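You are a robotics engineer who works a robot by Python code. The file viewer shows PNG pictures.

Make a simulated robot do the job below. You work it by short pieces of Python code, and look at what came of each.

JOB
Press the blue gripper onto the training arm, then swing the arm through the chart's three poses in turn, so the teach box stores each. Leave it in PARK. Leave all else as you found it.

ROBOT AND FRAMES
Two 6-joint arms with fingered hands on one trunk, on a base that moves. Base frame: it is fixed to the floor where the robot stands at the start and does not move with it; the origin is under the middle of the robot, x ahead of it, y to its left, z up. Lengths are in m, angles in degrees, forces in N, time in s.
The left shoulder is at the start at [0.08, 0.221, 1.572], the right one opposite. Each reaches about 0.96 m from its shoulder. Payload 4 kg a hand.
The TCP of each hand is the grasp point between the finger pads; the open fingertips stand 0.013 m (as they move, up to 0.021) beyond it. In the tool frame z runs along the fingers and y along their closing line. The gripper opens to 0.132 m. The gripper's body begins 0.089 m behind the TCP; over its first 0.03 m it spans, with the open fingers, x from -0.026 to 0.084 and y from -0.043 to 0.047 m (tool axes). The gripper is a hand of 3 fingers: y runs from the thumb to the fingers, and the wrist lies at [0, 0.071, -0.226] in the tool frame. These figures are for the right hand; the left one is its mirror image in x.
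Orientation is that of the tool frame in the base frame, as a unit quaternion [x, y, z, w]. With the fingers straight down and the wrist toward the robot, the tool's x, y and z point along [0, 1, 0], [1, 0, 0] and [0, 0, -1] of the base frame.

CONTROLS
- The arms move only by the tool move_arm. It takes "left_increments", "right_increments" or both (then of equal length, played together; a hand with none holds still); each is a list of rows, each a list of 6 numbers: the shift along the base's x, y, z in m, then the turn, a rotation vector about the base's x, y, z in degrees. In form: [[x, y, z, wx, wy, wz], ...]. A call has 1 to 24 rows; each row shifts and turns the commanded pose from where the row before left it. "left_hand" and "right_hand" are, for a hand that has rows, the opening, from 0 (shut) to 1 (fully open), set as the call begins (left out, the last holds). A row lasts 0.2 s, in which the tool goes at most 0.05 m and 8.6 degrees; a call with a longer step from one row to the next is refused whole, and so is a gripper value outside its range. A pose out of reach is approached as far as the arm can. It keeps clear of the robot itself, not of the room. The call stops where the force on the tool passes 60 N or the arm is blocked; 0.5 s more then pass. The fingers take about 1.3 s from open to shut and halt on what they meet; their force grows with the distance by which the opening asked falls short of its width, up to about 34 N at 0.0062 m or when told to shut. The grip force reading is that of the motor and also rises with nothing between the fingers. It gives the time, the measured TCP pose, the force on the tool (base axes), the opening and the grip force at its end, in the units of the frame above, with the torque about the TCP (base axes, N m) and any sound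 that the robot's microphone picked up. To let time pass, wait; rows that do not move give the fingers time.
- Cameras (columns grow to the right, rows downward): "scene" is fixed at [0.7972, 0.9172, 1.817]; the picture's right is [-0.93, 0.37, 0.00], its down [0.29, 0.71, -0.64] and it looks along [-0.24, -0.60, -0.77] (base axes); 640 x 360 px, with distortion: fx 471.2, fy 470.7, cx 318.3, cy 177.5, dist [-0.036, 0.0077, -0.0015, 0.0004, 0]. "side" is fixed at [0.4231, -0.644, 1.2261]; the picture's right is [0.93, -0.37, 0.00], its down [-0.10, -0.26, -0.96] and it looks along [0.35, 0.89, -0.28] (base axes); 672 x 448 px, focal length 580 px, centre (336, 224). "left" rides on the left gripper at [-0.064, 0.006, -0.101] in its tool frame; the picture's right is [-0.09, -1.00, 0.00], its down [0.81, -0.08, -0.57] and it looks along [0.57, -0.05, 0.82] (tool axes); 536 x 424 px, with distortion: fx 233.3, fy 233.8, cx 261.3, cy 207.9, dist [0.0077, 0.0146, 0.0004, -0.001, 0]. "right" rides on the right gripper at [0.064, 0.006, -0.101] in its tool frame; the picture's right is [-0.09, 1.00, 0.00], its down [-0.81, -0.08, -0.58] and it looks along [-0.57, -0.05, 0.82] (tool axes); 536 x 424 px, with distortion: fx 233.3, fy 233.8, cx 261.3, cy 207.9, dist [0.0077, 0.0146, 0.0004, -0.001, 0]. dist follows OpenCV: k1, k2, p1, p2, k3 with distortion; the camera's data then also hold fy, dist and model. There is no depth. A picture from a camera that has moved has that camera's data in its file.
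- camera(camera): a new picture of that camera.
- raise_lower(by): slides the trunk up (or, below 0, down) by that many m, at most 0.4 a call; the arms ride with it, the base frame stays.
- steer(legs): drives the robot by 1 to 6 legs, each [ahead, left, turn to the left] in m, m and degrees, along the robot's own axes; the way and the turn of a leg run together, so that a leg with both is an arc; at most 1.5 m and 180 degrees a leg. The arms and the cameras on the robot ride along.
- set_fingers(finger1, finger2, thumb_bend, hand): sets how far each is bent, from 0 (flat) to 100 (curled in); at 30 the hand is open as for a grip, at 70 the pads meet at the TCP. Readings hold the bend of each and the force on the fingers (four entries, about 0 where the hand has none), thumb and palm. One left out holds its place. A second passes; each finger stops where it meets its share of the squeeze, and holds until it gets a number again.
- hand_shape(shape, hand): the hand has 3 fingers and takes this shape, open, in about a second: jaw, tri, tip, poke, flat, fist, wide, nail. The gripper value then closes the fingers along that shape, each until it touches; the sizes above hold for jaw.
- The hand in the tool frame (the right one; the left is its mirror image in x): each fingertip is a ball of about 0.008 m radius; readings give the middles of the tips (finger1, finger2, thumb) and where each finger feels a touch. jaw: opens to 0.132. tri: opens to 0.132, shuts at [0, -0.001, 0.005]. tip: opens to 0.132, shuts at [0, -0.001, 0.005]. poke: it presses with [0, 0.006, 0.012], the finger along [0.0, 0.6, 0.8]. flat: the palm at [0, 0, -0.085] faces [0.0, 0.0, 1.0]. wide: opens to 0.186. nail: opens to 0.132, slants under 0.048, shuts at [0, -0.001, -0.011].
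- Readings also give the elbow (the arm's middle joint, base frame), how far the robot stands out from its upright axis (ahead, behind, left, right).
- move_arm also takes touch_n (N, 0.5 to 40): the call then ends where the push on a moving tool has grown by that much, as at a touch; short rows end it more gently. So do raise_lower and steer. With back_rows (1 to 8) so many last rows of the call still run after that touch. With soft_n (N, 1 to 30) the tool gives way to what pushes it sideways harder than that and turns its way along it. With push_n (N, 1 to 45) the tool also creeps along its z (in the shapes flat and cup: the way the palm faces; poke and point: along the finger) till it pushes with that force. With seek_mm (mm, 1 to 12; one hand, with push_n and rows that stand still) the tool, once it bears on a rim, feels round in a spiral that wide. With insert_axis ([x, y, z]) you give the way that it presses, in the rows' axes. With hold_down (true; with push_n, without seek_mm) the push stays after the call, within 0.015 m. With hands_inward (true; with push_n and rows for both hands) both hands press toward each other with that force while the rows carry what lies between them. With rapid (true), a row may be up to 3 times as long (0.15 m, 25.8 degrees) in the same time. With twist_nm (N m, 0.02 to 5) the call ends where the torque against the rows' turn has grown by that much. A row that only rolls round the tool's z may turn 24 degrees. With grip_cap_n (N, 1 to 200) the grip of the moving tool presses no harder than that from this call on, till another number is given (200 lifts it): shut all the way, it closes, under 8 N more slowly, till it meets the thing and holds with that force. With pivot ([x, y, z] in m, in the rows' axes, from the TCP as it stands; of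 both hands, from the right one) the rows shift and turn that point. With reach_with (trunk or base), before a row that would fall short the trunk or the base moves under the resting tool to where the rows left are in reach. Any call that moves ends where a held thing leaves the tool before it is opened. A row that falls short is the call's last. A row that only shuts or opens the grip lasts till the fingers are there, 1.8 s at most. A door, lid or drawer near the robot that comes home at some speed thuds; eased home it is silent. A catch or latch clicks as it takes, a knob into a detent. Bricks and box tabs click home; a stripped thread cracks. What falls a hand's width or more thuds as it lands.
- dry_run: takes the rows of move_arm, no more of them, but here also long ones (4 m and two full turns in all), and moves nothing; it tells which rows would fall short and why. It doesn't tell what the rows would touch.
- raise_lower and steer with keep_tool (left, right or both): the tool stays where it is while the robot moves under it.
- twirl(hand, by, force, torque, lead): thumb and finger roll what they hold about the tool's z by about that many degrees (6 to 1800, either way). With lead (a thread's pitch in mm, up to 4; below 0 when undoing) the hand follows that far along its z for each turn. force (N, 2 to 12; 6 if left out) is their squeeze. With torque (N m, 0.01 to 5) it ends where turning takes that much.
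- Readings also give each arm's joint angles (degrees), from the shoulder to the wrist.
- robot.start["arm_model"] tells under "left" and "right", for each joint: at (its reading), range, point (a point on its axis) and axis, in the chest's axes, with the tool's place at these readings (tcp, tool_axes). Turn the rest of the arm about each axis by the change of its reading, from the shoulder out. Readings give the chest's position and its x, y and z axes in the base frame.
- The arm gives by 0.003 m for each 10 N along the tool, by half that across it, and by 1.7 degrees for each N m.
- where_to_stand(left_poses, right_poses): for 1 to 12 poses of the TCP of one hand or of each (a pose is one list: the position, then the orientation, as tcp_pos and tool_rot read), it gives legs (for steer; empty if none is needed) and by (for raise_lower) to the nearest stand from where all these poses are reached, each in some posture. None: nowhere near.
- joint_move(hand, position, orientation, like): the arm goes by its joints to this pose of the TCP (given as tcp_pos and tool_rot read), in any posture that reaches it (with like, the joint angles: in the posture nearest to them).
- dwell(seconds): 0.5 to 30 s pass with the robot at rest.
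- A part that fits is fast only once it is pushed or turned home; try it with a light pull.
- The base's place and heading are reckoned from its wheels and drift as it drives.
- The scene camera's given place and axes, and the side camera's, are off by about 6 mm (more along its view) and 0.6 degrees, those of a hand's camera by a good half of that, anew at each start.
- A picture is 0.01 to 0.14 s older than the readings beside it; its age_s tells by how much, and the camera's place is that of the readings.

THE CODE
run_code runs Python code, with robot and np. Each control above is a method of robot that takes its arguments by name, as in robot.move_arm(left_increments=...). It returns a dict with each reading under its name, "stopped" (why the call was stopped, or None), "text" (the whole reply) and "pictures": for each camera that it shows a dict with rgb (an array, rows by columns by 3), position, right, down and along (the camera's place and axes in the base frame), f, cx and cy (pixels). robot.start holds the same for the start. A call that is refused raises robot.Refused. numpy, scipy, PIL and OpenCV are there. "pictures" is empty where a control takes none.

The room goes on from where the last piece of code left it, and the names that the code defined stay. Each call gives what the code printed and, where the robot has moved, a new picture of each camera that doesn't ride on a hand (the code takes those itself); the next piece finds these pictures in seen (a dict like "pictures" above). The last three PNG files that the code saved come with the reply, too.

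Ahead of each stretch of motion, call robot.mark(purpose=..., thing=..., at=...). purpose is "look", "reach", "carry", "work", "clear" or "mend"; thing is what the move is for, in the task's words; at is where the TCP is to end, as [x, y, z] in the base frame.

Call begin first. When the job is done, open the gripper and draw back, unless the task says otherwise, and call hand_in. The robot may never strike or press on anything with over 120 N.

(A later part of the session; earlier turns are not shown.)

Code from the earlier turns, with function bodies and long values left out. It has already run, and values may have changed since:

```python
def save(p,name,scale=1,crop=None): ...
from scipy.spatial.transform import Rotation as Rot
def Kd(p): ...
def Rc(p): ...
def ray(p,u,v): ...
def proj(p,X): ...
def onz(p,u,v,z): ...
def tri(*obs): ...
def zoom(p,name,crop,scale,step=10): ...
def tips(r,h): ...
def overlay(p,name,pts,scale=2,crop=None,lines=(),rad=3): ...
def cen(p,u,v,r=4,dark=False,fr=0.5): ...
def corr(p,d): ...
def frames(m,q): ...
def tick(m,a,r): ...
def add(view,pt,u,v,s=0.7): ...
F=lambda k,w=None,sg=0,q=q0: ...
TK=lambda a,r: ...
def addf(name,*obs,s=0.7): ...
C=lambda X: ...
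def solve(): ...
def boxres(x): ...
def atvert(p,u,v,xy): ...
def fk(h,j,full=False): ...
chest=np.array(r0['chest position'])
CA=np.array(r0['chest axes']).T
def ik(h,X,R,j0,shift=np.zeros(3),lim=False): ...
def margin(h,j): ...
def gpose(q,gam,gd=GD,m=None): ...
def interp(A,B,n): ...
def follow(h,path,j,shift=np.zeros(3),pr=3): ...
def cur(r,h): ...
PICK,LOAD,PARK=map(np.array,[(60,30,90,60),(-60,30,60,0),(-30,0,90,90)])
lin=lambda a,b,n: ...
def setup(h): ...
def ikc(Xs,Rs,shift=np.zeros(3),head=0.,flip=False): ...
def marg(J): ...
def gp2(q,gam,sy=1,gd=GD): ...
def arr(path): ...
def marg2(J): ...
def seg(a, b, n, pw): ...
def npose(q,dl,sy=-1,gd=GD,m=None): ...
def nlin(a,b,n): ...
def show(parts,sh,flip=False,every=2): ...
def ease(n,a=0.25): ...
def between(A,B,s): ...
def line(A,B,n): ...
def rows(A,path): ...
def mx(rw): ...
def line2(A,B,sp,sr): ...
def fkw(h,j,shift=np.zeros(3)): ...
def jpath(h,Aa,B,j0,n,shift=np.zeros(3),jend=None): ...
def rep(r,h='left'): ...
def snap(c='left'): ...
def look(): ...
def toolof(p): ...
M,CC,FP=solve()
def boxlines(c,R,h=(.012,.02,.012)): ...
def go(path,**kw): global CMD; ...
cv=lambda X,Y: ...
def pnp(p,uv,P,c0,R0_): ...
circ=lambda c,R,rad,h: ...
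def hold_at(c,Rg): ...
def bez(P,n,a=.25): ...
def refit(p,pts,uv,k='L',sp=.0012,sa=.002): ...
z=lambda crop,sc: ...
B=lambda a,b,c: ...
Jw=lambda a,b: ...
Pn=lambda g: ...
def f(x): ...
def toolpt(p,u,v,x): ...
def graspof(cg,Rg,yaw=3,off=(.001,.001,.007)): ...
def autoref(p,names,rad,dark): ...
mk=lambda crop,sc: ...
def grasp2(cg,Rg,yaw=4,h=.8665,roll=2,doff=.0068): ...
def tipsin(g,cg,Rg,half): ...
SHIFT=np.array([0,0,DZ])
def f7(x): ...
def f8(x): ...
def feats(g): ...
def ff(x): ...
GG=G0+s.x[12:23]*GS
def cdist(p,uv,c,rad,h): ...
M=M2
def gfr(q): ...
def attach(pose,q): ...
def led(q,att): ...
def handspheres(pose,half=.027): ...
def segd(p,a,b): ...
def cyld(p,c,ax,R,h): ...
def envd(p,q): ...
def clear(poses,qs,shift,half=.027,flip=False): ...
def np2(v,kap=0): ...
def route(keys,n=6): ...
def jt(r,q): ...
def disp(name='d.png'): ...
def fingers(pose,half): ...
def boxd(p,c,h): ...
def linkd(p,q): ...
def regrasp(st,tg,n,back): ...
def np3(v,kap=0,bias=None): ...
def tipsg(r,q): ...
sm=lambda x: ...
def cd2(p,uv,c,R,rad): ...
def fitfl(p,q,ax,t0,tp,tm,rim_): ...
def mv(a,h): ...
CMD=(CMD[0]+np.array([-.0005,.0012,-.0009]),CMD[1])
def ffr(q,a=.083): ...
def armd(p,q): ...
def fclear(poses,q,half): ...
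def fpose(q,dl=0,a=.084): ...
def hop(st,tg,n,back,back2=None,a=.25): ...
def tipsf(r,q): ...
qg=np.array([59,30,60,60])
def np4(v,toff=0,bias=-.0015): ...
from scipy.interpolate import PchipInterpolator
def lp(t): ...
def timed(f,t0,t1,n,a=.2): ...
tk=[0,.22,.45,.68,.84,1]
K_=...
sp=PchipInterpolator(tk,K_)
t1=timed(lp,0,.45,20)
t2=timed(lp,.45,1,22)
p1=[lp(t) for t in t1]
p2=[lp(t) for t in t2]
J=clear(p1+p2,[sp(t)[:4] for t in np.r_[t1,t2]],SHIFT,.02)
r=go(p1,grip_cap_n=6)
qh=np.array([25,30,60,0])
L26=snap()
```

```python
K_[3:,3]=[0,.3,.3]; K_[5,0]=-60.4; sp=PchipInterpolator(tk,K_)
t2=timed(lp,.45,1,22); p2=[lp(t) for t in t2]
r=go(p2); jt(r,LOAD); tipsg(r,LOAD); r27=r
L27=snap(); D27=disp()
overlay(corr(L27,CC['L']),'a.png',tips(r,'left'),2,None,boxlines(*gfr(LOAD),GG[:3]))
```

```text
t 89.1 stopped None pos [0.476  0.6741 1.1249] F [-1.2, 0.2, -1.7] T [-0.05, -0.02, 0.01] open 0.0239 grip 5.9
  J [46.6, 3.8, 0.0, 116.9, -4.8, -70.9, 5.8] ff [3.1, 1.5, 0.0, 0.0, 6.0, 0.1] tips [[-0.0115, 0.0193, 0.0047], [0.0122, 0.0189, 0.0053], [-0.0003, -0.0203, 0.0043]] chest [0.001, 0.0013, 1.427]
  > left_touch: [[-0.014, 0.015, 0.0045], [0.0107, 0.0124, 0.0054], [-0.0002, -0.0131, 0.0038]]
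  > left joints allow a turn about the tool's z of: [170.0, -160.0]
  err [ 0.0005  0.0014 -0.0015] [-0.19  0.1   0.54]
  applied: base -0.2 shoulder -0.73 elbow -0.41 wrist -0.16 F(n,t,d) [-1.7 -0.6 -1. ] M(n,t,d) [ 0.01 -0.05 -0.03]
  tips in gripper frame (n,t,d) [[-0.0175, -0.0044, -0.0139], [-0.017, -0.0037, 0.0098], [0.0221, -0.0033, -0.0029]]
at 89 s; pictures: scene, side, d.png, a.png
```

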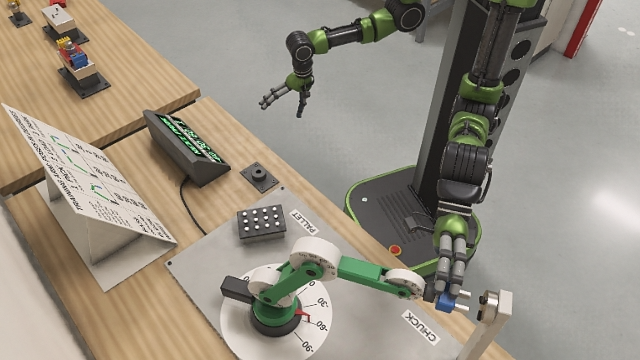

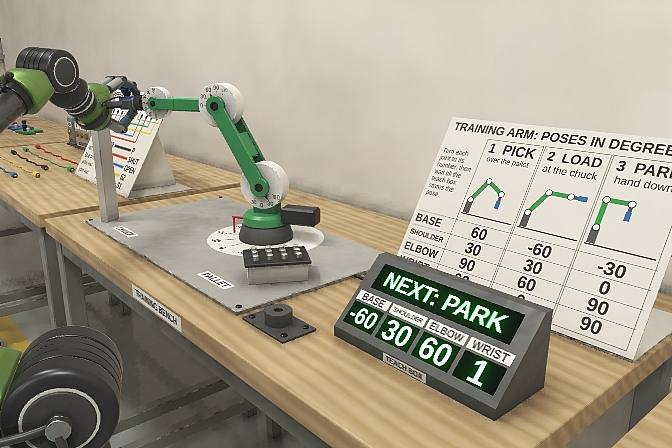

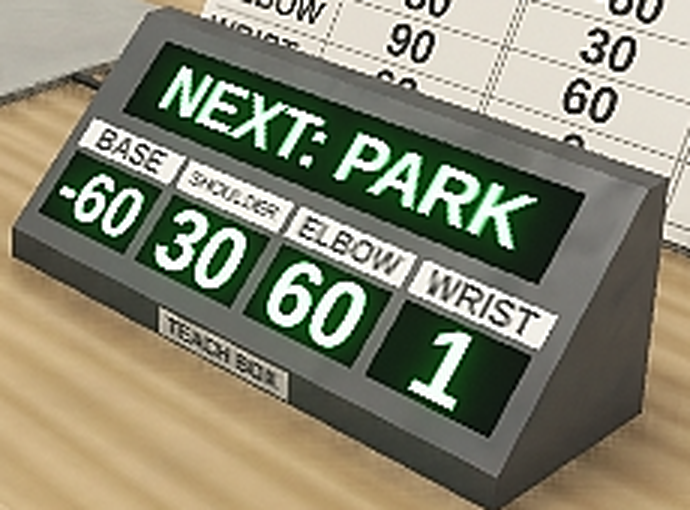

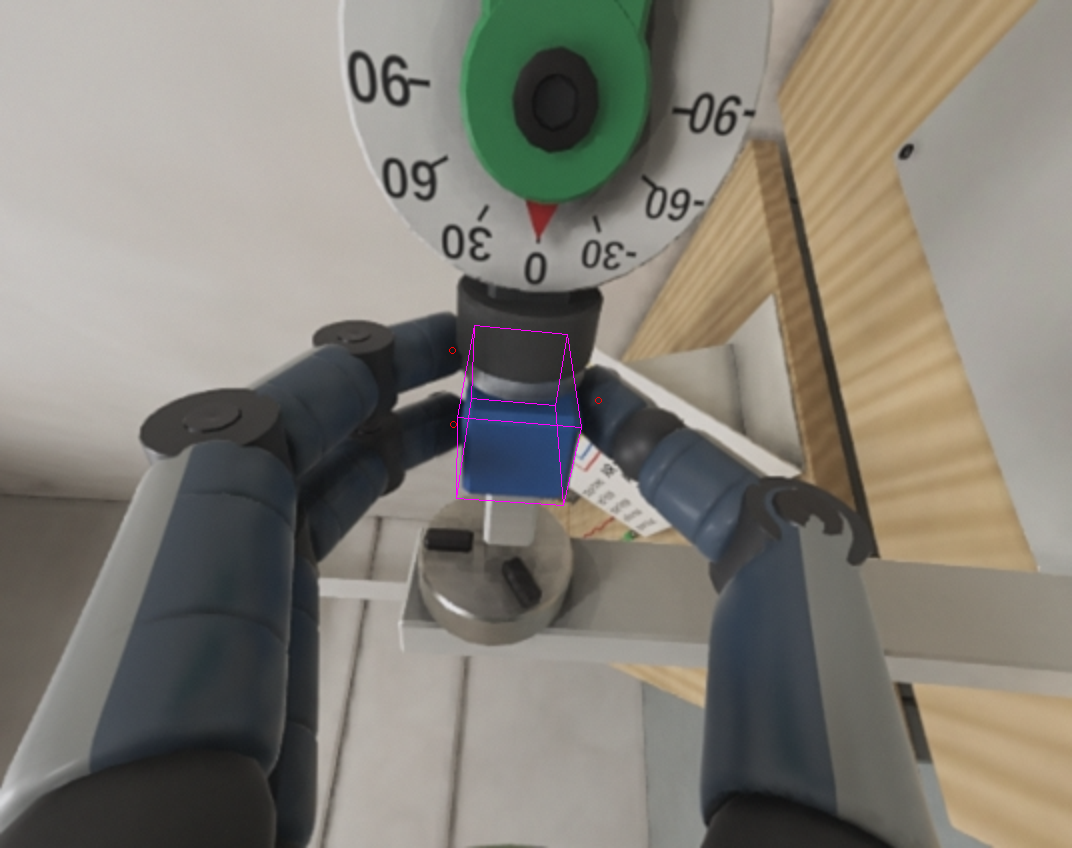

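```python
qi=np.array([-60,30,60,1]); att=attach(CMD,qi); print(att)
qj=np.array([-29.3,30,60,91])
def led2(s_):
    q=qi+(qj-qi)*s_; X,R=led(q,att); return X,R,q
ss=ease(17); ps=[led2(s_)[:2] for s_ in ss]; qs=[led2(s_)[2] for s_ in ss]
J=clear(ps,qs,SHIFT,.02); print(J.round()[::2],mx(rows(CMD,ps)))
print(robot.dry_run(left_increments=rows(CMD,ps))['text'])
qk=np.array([-30,30,60,90]); tg=fpose(qk,180)
path=hop(ps[-1],tg,18,.075); print(fclear(path,qk,.042),mx(rows(ps[-1],path))); print(clear(path,[qk]*18,SHIFT,.042).round()[::3])
qq=lin(qk,PARK,6); print(clear([fpose(q,180) for q in qq],qq,SHIFT,.02).round())
```

```text
(array([-0.0008,  0.0024, -0.0032]), array([[-0.0122, -0.9999, -0.0005],
       [ 0.0454, -0.    , -0.999 ],
       [ 0.9989, -0.0122,  0.0454]]))
clear [('wdrum', 0.036, 16, 9), ('chuck', 0.045, 0, 8), ('fore', 0.046, 16, 6), ('post', 0.057, 0, 8), ('edrum', 0.068, 16, 6)]
[[ 47.   3.   0. 118.  -3. -71.   6.]
 [ 47.   0.   0. 120.  -1. -70.  13.]
 [ 45.  -4.   0. 121.   3. -65.  25.]
 [ 42.  -8.   0. 122.   5. -57.  38.]
 [ 38. -12.   0. 122.   4. -47.  53.]
 [ 32. -15.   0. 121.  -5. -36.  74.]
 [ 25. -15.   0. 118. -26. -27. 107.]
 [ 19. -14.   0. 115. -53. -25. 140.]
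 [ 17. -14.   0. 113. -65. -26. 155.]] (np.float64(0.0142), np.float64(7.1))
every row is in reach
left fingertips at the last pose, as now bent (base frame): [[0.455, 0.525, 1.073], [0.456, 0.523, 1.049], [0.494, 0.516, 1.061]]
[0.017 0.018 0.019 0.018 0.018 0.022 0.024 0.027 0.029 0.028 0.024 0.021
 0.019 0.019 0.02  0.021 0.021 0.022] (np.float64(0.0114), np.float64(9.5))
clear [('edrum', 0.041, 17, 9), ('fore', 0.043, 17, 6), ('wdrum', 0.045, 17, 8), ('upper', 0.058, 17, 3), ('table', 0.144, 0, 5)]
[[ 16. -14.   0. 114. -65. -27. 156.]
 [ 12. -15.   0. 116. -61. -32. 147.]
 [  6. -12.   0. 120. -47. -51. 118.]
 [  3.  -3.   0. 119. -42. -76.  90.]
 [  5.   5.   0. 114. -45. -92.  67.]
 [  7.   9.   0. 111. -47. -96.  57.]]
clear [('fore', 0.035, 0, 6), ('edrum', 0.036, 0, 9), ('wdrum', 0.04, 5, 8), ('upper', 0.054, 5, 6), ('sdrum', 0.105, 5, 6)]
[[  8.  12.   0. 108. -47. -97.  56.]
 [  7.  14.   0. 106. -47. -97.  56.]
 [  7.  16.   0. 104. -47. -98.  57.]
 [  6.  19.   0. 101. -48. -98.  57.]
 [  6.  21.   0.  98. -48. -97.  58.]
 [  5.  23.   0.  95. -48. -97.  59.]]
at 89 s; pictures: scene, side
```

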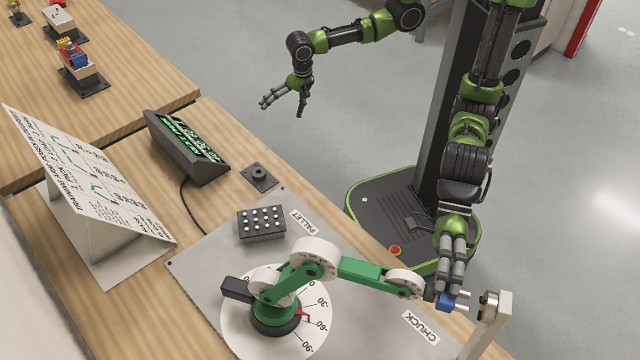

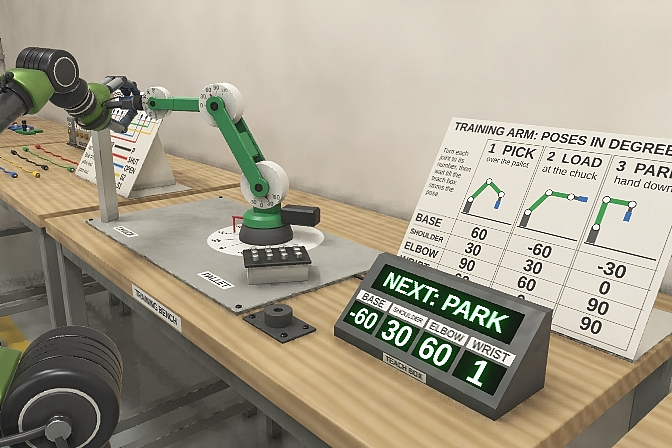

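```python
def led2(s_):
    q=qi+(qj-qi)*s_; X,R=led(q,att); return X-.0012*s_*frames(M,q)['d'],R
ps=[led2(s_) for s_ in ease(20,.3)]
robot.mark(purpose='work',thing='training arm',at=[float(x) for x in ps[-1][0]])
r=go(ps,grip_cap_n=5); jt(r,qk); tipsg(r,qk); r28=r
L28=snap(); D28=disp(); save(L28,'a.png',2)
```

```text
t 93.6 stopped None pos [0.4717 0.5175 1.0612] F [-1.2, 1.6, -2.1] T [-0.02, 0.01, 0.0] open 0.0242 grip 4.7
  J [16.7, -12.9, 0.0, 112.6, -64.9, -26.3, 155.3] ff [2.4, 2.5, 0.0, 0.1, 2.8, 0.1] tips [[-0.0115, 0.0193, 0.0047], [0.0118, 0.0198, 0.0048], [-0.0003, -0.0203, 0.0043]] chest [0.0008, 0.0009, 1.427]
  > left_touch: [[-0.0122, 0.0151, 0.0041], [0.0119, 0.0145, 0.0052], [-0.0001, -0.012, 0.0038]]
  > left joints allow a turn about the tool's z of: [340.0, 0.0]
  err [-0.0007  0.0023 -0.0021] [-0.36  0.11  0.01]
  applied: base 0.33 shoulder -0.63 elbow -0.21 wrist 0.1 F(n,t,d) [ 1.5  1.4 -2.1] M(n,t,d) [ 0.02  0.01 -0.  ]
  tips in gripper frame (n,t,d) [[-0.0202, -0.0019, -0.0135], [-0.0206, -0.0008, 0.0098], [0.0195, -0.0014, -0.0025]]
at 94 s; pictures: scene, side, d.png, a.png
```

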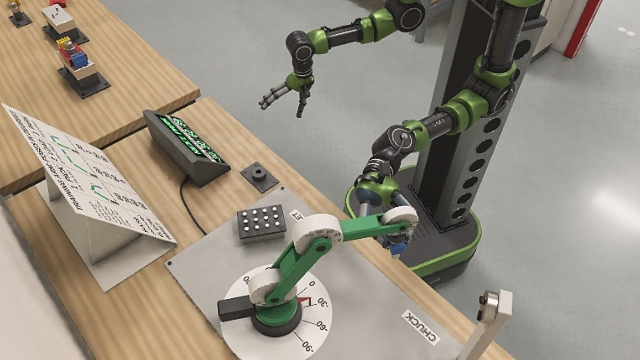

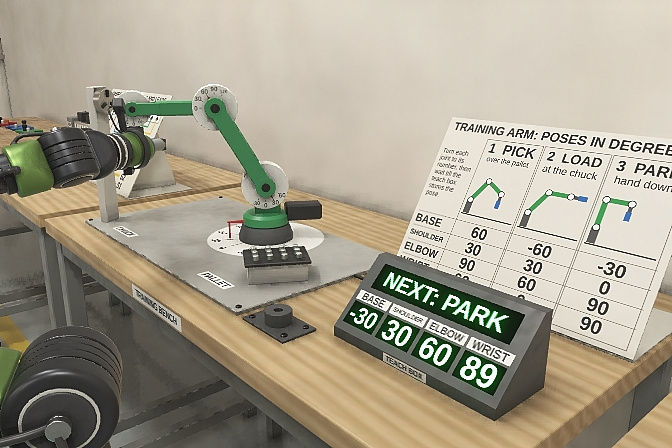

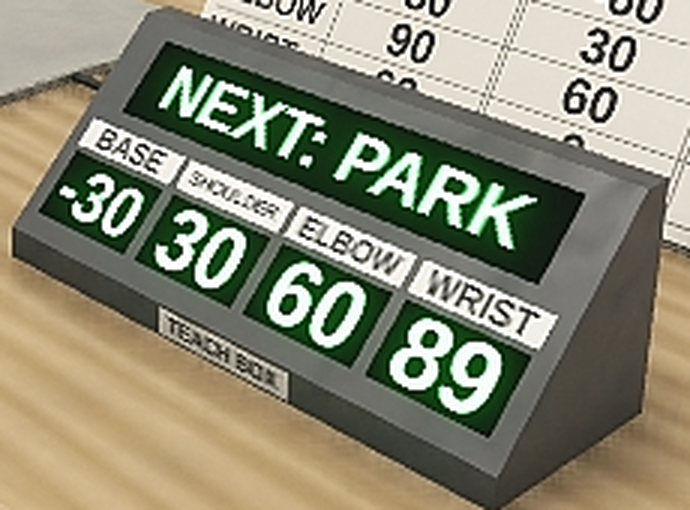

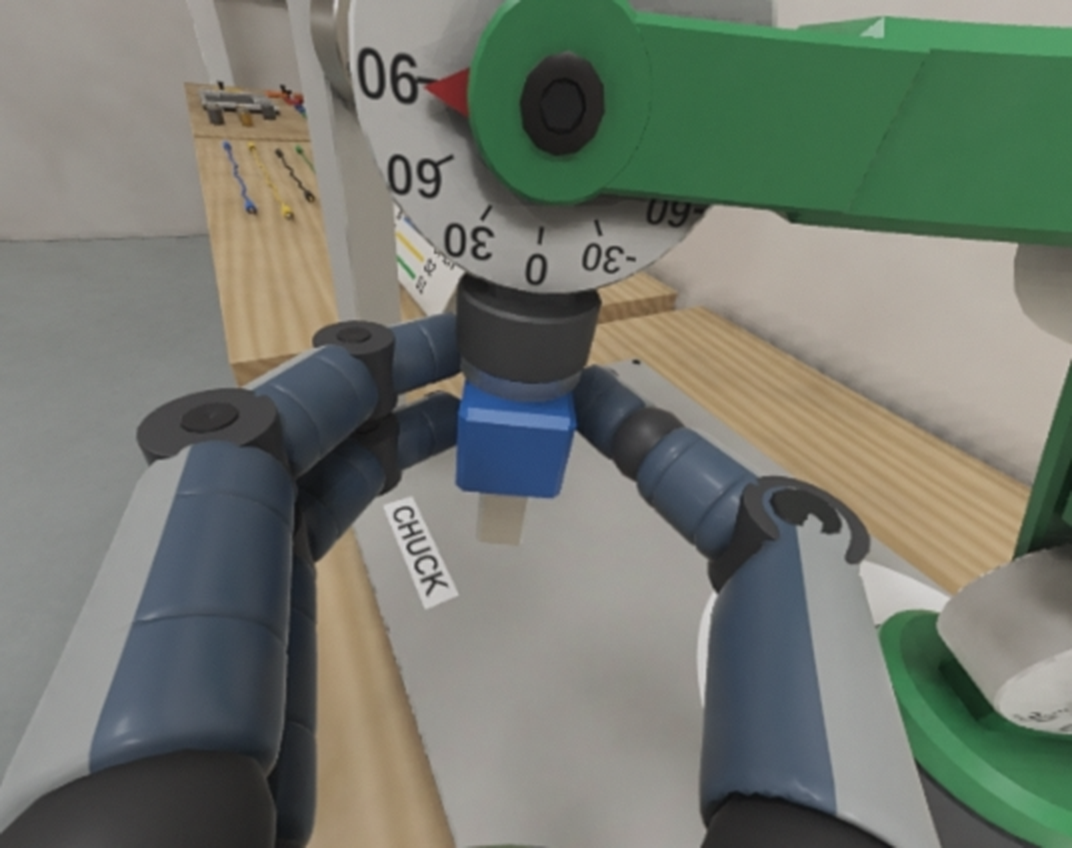

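```python
def hop(st,tg,n,back,back2=None,a=.25):
    pts,s=bez([st[0],st[0]-back*st[1][:,2],tg[0]-(back2 or back)*tg[1][:,2],tg[0]],n,a)
    return [(p,between(st,tg,.5*x+.5*sm(x))[1]) for p,x in zip(pts,s)]
qk=np.array([-30,30,60,89]); tg=fpose(qk,180); st=CMD
path=[st]+hop(st,tg,17,.07); fc=fclear(path,qk,.042); print(fc,mx(rows(st,path))); assert fc.min()>.008
t=robot.dry_run(left_increments=rows(CMD,path))['text']; assert 'every row' in t,t
robot.mark(purpose='reach',thing='training arm',at=[float(x) for x in tg[0]])
r=go(path,left_hand=.5,grip_cap_n=200); r29=r; tipsf(r,qk)
L29=snap(); D29=disp(); c_,R_=ffr(qk,.075)
overlay(corr(L29,CC['L']),'a.png',tips(r,'left'),2,None,boxlines(c_,R_,(.012,.015,.032)))
```

```text
[0.016 0.016 0.016 0.017 0.014 0.016 0.019 0.022 0.025 0.025 0.022 0.019
 0.017 0.016 0.019 0.021 0.021 0.022] (np.float64(0.0116), np.float64(8.4))
t 98.7 stopped None pos [0.5373 0.5049 1.126 ] F [0.3, 0.8, -0.1] T [-0.01, -0.01, 0.03] open 0.0655 grip 0.0
  J [8.4, 10.2, 0.0, 108.7, -46.9, -95.7, 56.7] ff [0.0, 0.0, 0.1, 0.0, 0.0, 0.1] tips [[-0.0116, 0.0409, 0.0052], [0.0124, 0.0419, 0.0051], [0.0002, -0.0422, 0.004]] chest [0.0027, 0.0002, 1.4266]
  > left joints allow a turn about the tool's z of: [250.0, -100.0]
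  err [ 0.0001  0.0007 -0.0007] [-0.07  0.09  0.37]
  tips in forearm frame (n,t,along) [[-0.0402, -0.0016, 0.0724], [-0.0412, -0.0013, 0.0964], [0.0429, -0.0002, 0.0843]]
at 99 s; pictures: scene, side, d.png, a.png
```

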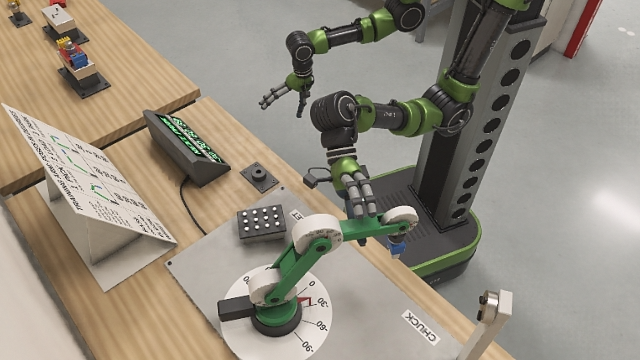

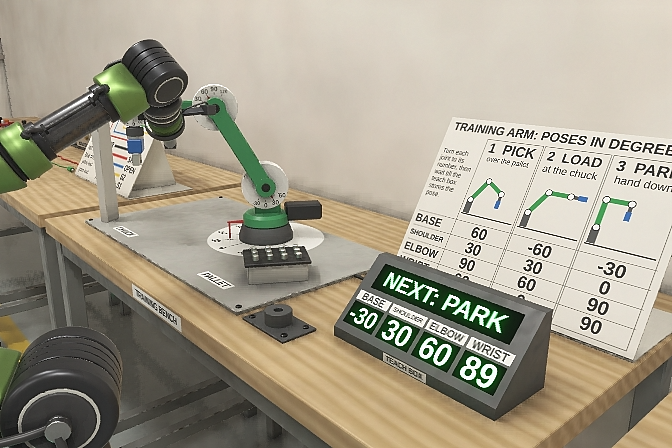

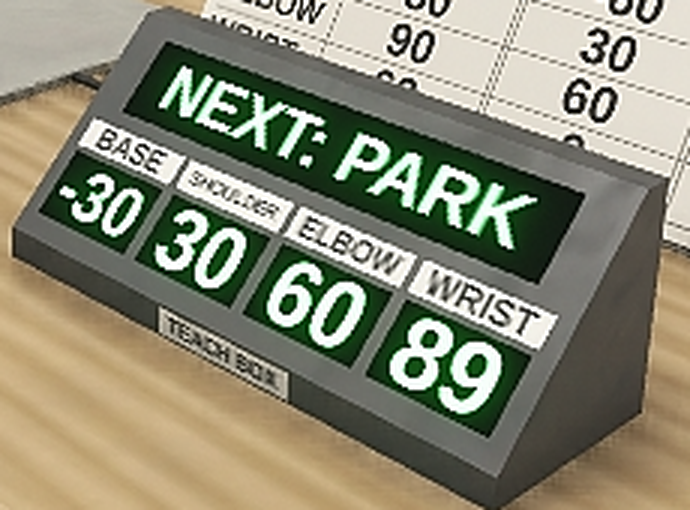

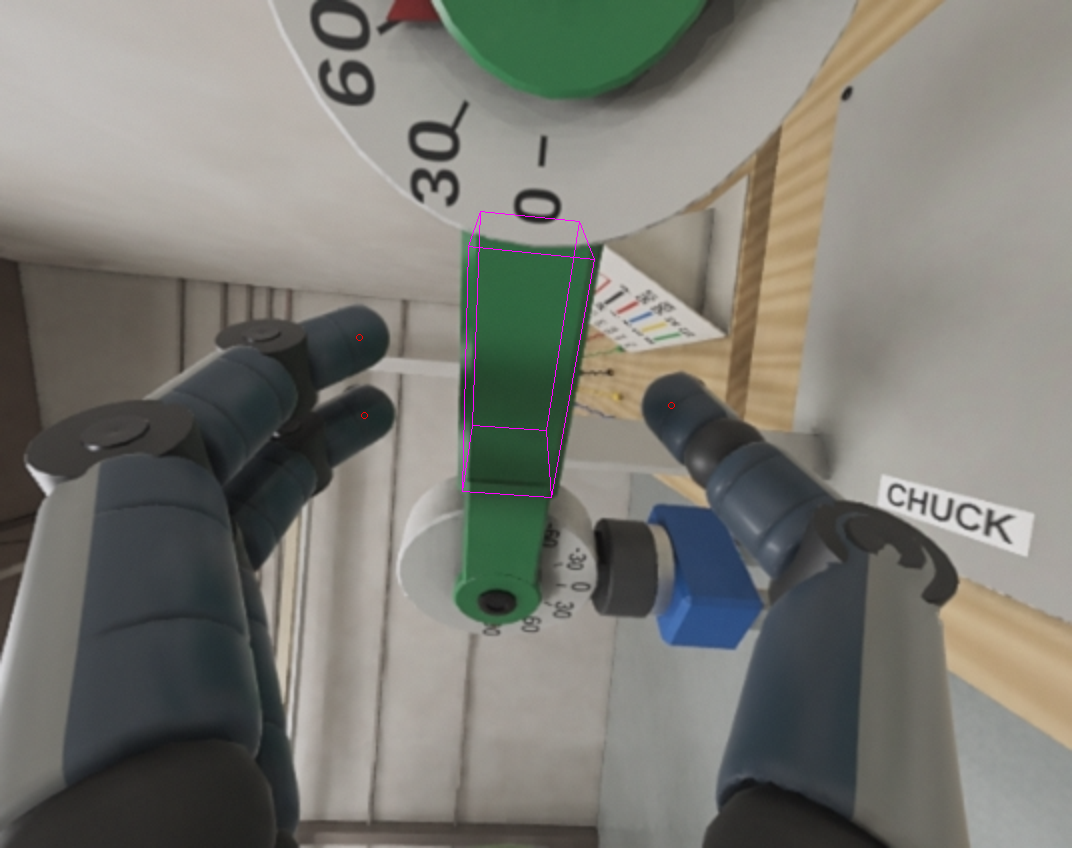

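```python
r=go([CMD],left_hand=0.0); jt(r,qk); tipsf(r,qk)
ql=np.array([-30,-1.2,92,89])
qs=[qk+(ql-qk)*s for s in ease(12,.3)]; ps=[fpose(q,180) for q in qs]
robot.mark(purpose='work',thing='training arm',at=[float(x) for x in ps[-1][0]])
r=go(ps); jt(r,PARK); tipsf(r,PARK); r30=r
D30=disp()
```

```text
t 101.1 stopped None pos [0.5385 0.5053 1.1239] F [0.4, 0.9, 0.4] T [0.14, -0.01, 0.03] open 0.0237 grip 33.1
  J [8.4, 10.2, 0.0, 108.6, -46.9, -95.5, 56.8] ff [15.4, 17.3, 0.1, 0.0, 33.6, 0.0] tips [[-0.0122, 0.0194, 0.0045], [0.0124, 0.0194, 0.0055], [-0.0006, -0.0181, 0.0027]] chest [0.003, 0.0007, 1.4266]
  > left_touch: [[-0.0127, 0.0155, 0.0053], [0.0111, 0.0146, 0.0048], [-0.0001, -0.0133, 0.0035]]
  > left joints allow a turn about the tool's z of: [250.0, -100.0]
  err [ 0.0013  0.0011 -0.0028] [-0.08  0.01  0.29]
  applied: base 0.13 shoulder 0.12 elbow 0.05 wrist -0.01 F(n,t,d) [-0.2  1.   0.4] M(n,t,d) [-0.14  0.02  0.03]
  tips in forearm frame (n,t,along) [[-0.0166, -0.0014, 0.0707], [-0.0166, -0.0023, 0.0953], [0.0209, 0.0005, 0.0823]]
t 103.9 stopped None pos [0.6271 0.4909 1.1496] F [-11.5, 3.9, 5.4] T [0.16, 0.1, 0.08] open 0.0242 grip 34.3
  J [5.2, 24.1, 0.0, 92.4, -48.4, -96.0, 60.8] ff [16.7, 19.5, 0.1, 0.0, 32.2, 0.0] tips [[-0.0118, 0.019, 0.0047], [0.0123, 0.0199, 0.0054], [-0.0006, -0.0181, 0.0027]] chest [0.0007, 0.0009, 1.4266]
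  > left_touch: [[-0.0115, 0.0141, 0.0037], [0.0127, 0.0152, 0.005], [0.0008, -0.011, 0.0031]]
  > left joints allow a turn about the tool's z of: [60.0, -100.0]
  err [-0.0023  0.0036 -0.    ] [0.35 0.44 0.77]
  applied: base 0.08 shoulder -1.57 elbow 0.59 wrist -0.22 F(n,t,d) [12.   1.8  5.4] M(n,t,d) [-0.14  0.13  0.08]
  tips in forearm frame (n,t,along) [[-0.0179, -0.0034, 0.0715], [-0.0186, -0.0037, 0.0956], [0.0193, -0.0014, 0.0825]]
at 104 s; pictures: scene, side, d.png
```

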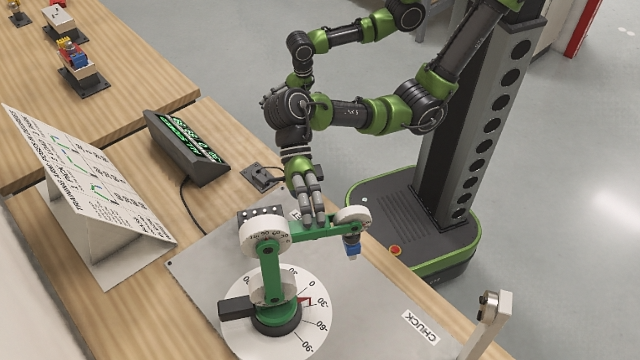

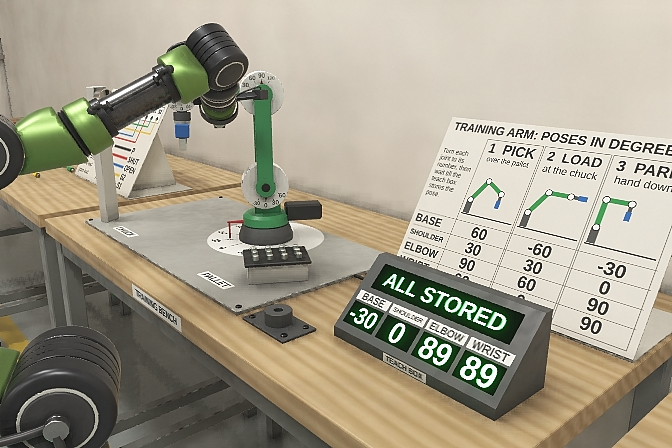

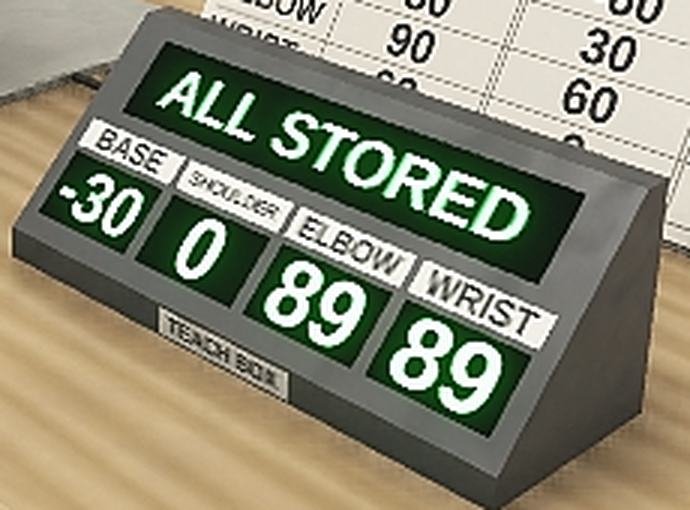

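```python
st=CMD; end=(np.array([.54,.30,1.16]),Rot.from_euler('z',-25,degrees=True).as_matrix()@st[1])
pts,s=bez([st[0],st[0]-.09*st[1][:,2],end[0]+[.04,.04,0],end[0]],10)
path=[st]+[(p,between(st,end,sm((a-.2)/.8))[1]) for p,a in zip(pts,s)]
print(fclear(path,PARK,.052),mx(rows(st,path))); print(clear(path,[PARK]*len(path),SHIFT,.05).round()[::2])
t=robot.dry_run(left_increments=rows(CMD,path))['text']; assert 'every row' in t,t
robot.mark(purpose='clear',thing='training arm',at=[float(x) for x in end[0]])
r=go(path,left_hand=.7); r31=r
D31=disp(); L31=snap(); save(L31,'a.png',2); save(snap('scene'),'b.png',2)
```

```text
[0.03  0.03  0.031 0.045 0.064 0.087 0.108 0.129 0.151 0.165 0.172] (np.float64(0.0265), np.float64(5.8))
clear [('edrum', 0.041, 0, 9), ('fore', 0.046, 0, 8), ('wdrum', 0.048, 0, 8), ('upper', 0.05, 0, 6), ('sdrum', 0.089, 0, 6)]
[[   5.   23.    0.   94.  -48.  -96.   60.]
 [   2.   22.    0.   96.  -49.  -99.   61.]
 [  -4.   19.   -0.  101.  -50. -102.   61.]
 [  -9.   11.   -0.  113.  -48. -101.   55.]
 [ -14.    4.   -0.  124.  -47. -100.   51.]
 [ -18.    1.   -0.  127.  -48. -102.   51.]]
t 109.2 stopped None pos [0.5424 0.302  1.1607] F [0.0, -0.5, -0.5] T [0.0, 0.02, 0.02] open 0.0916 grip 0.1
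  J [-17.3, 2.2, 0.0, 125.4, -48.0, -101.8, 51.0] ff [0.1, 0.1, 0.0, 0.1, 0.0, 0.0] tips [[-0.012, 0.0542, 0.0047], [0.0122, 0.053, 0.0048], [-0.0001, -0.0555, 0.0038]] chest [0.0028, -0.0007, 1.4278]
  > left joints allow a turn about the tool's z of: [40.0, -100.0]
  err [0.0024 0.002  0.0007] [-0.02  0.21  0.55]
at 109 s; pictures: scene, side, d.png, a.png, b.png
```

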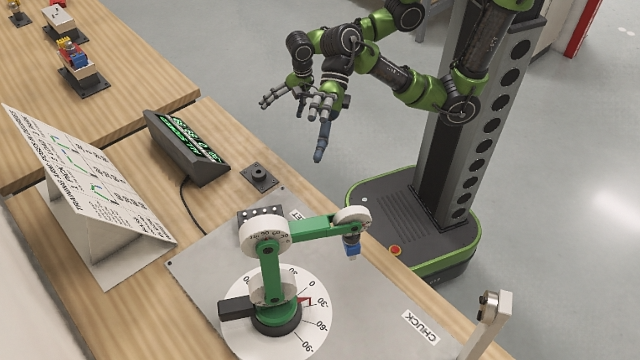

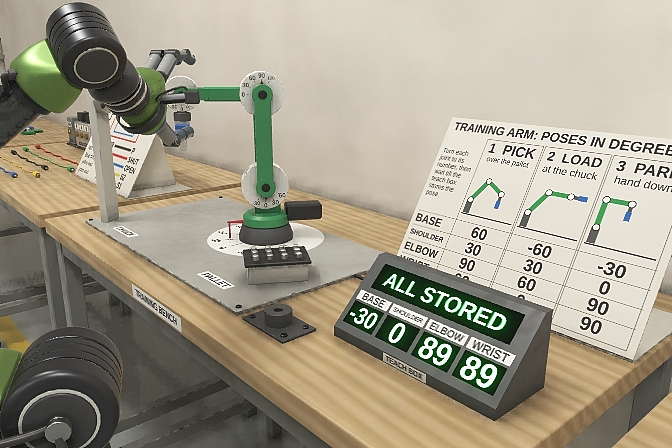

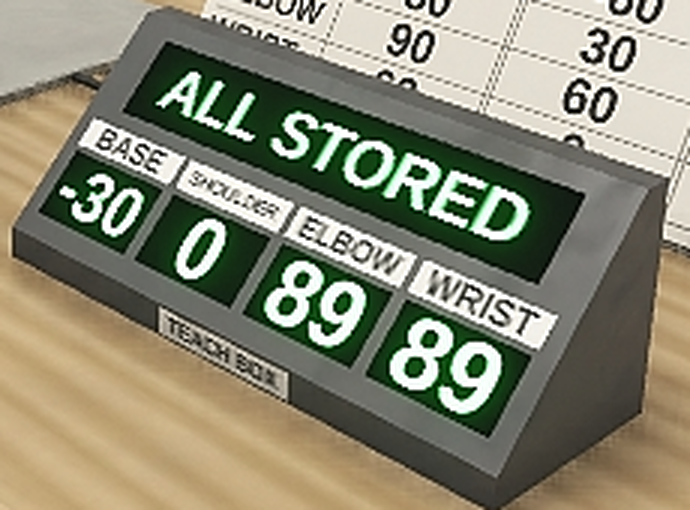

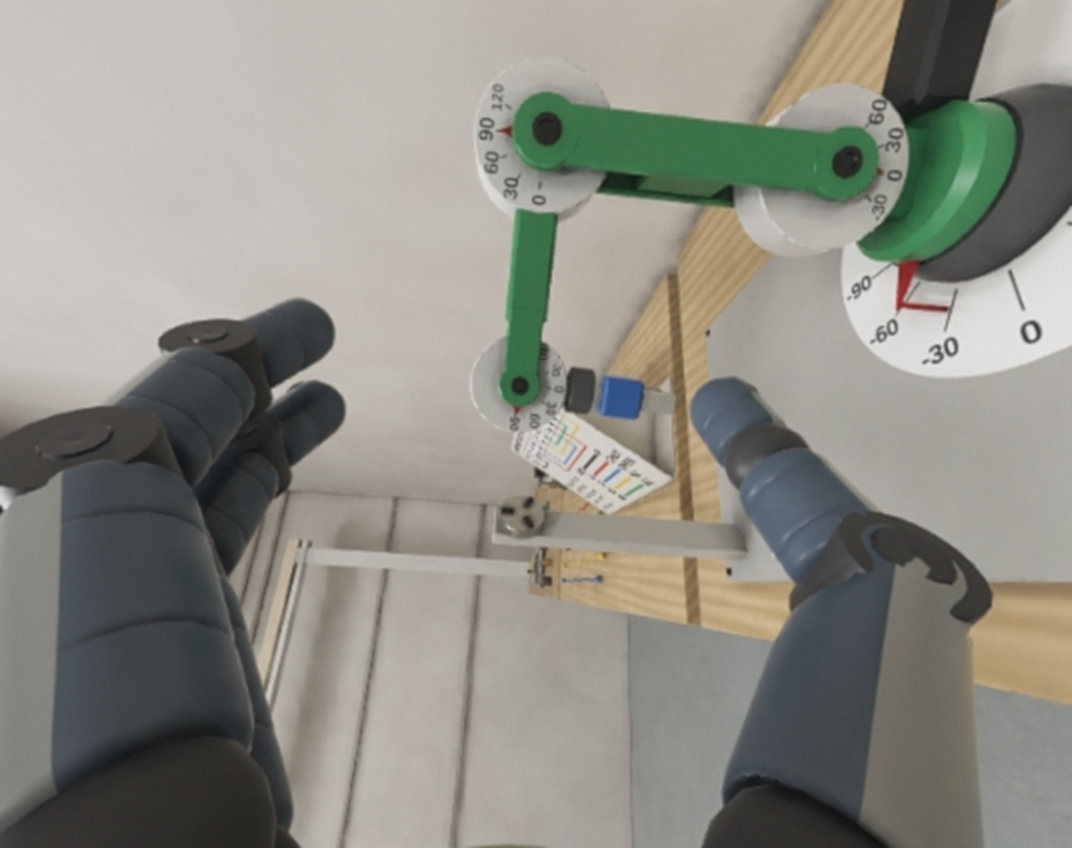

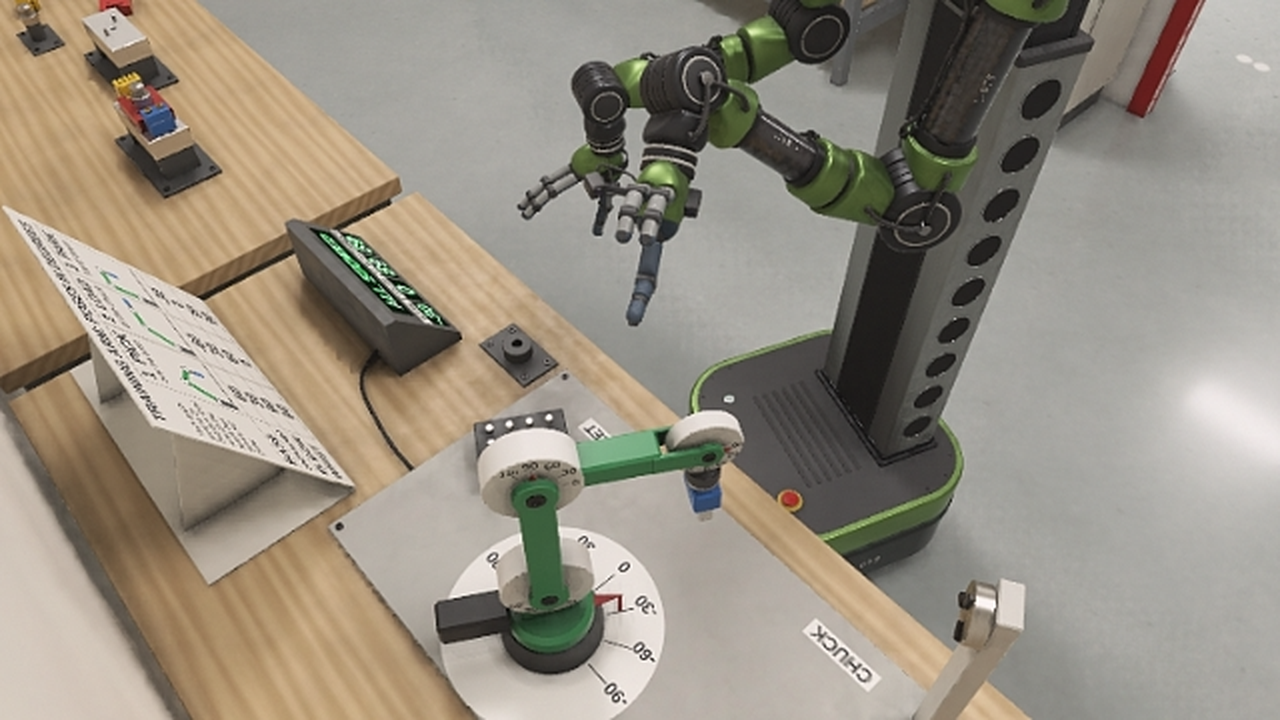

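Request:
hand_in()

```text
Handed in.
```

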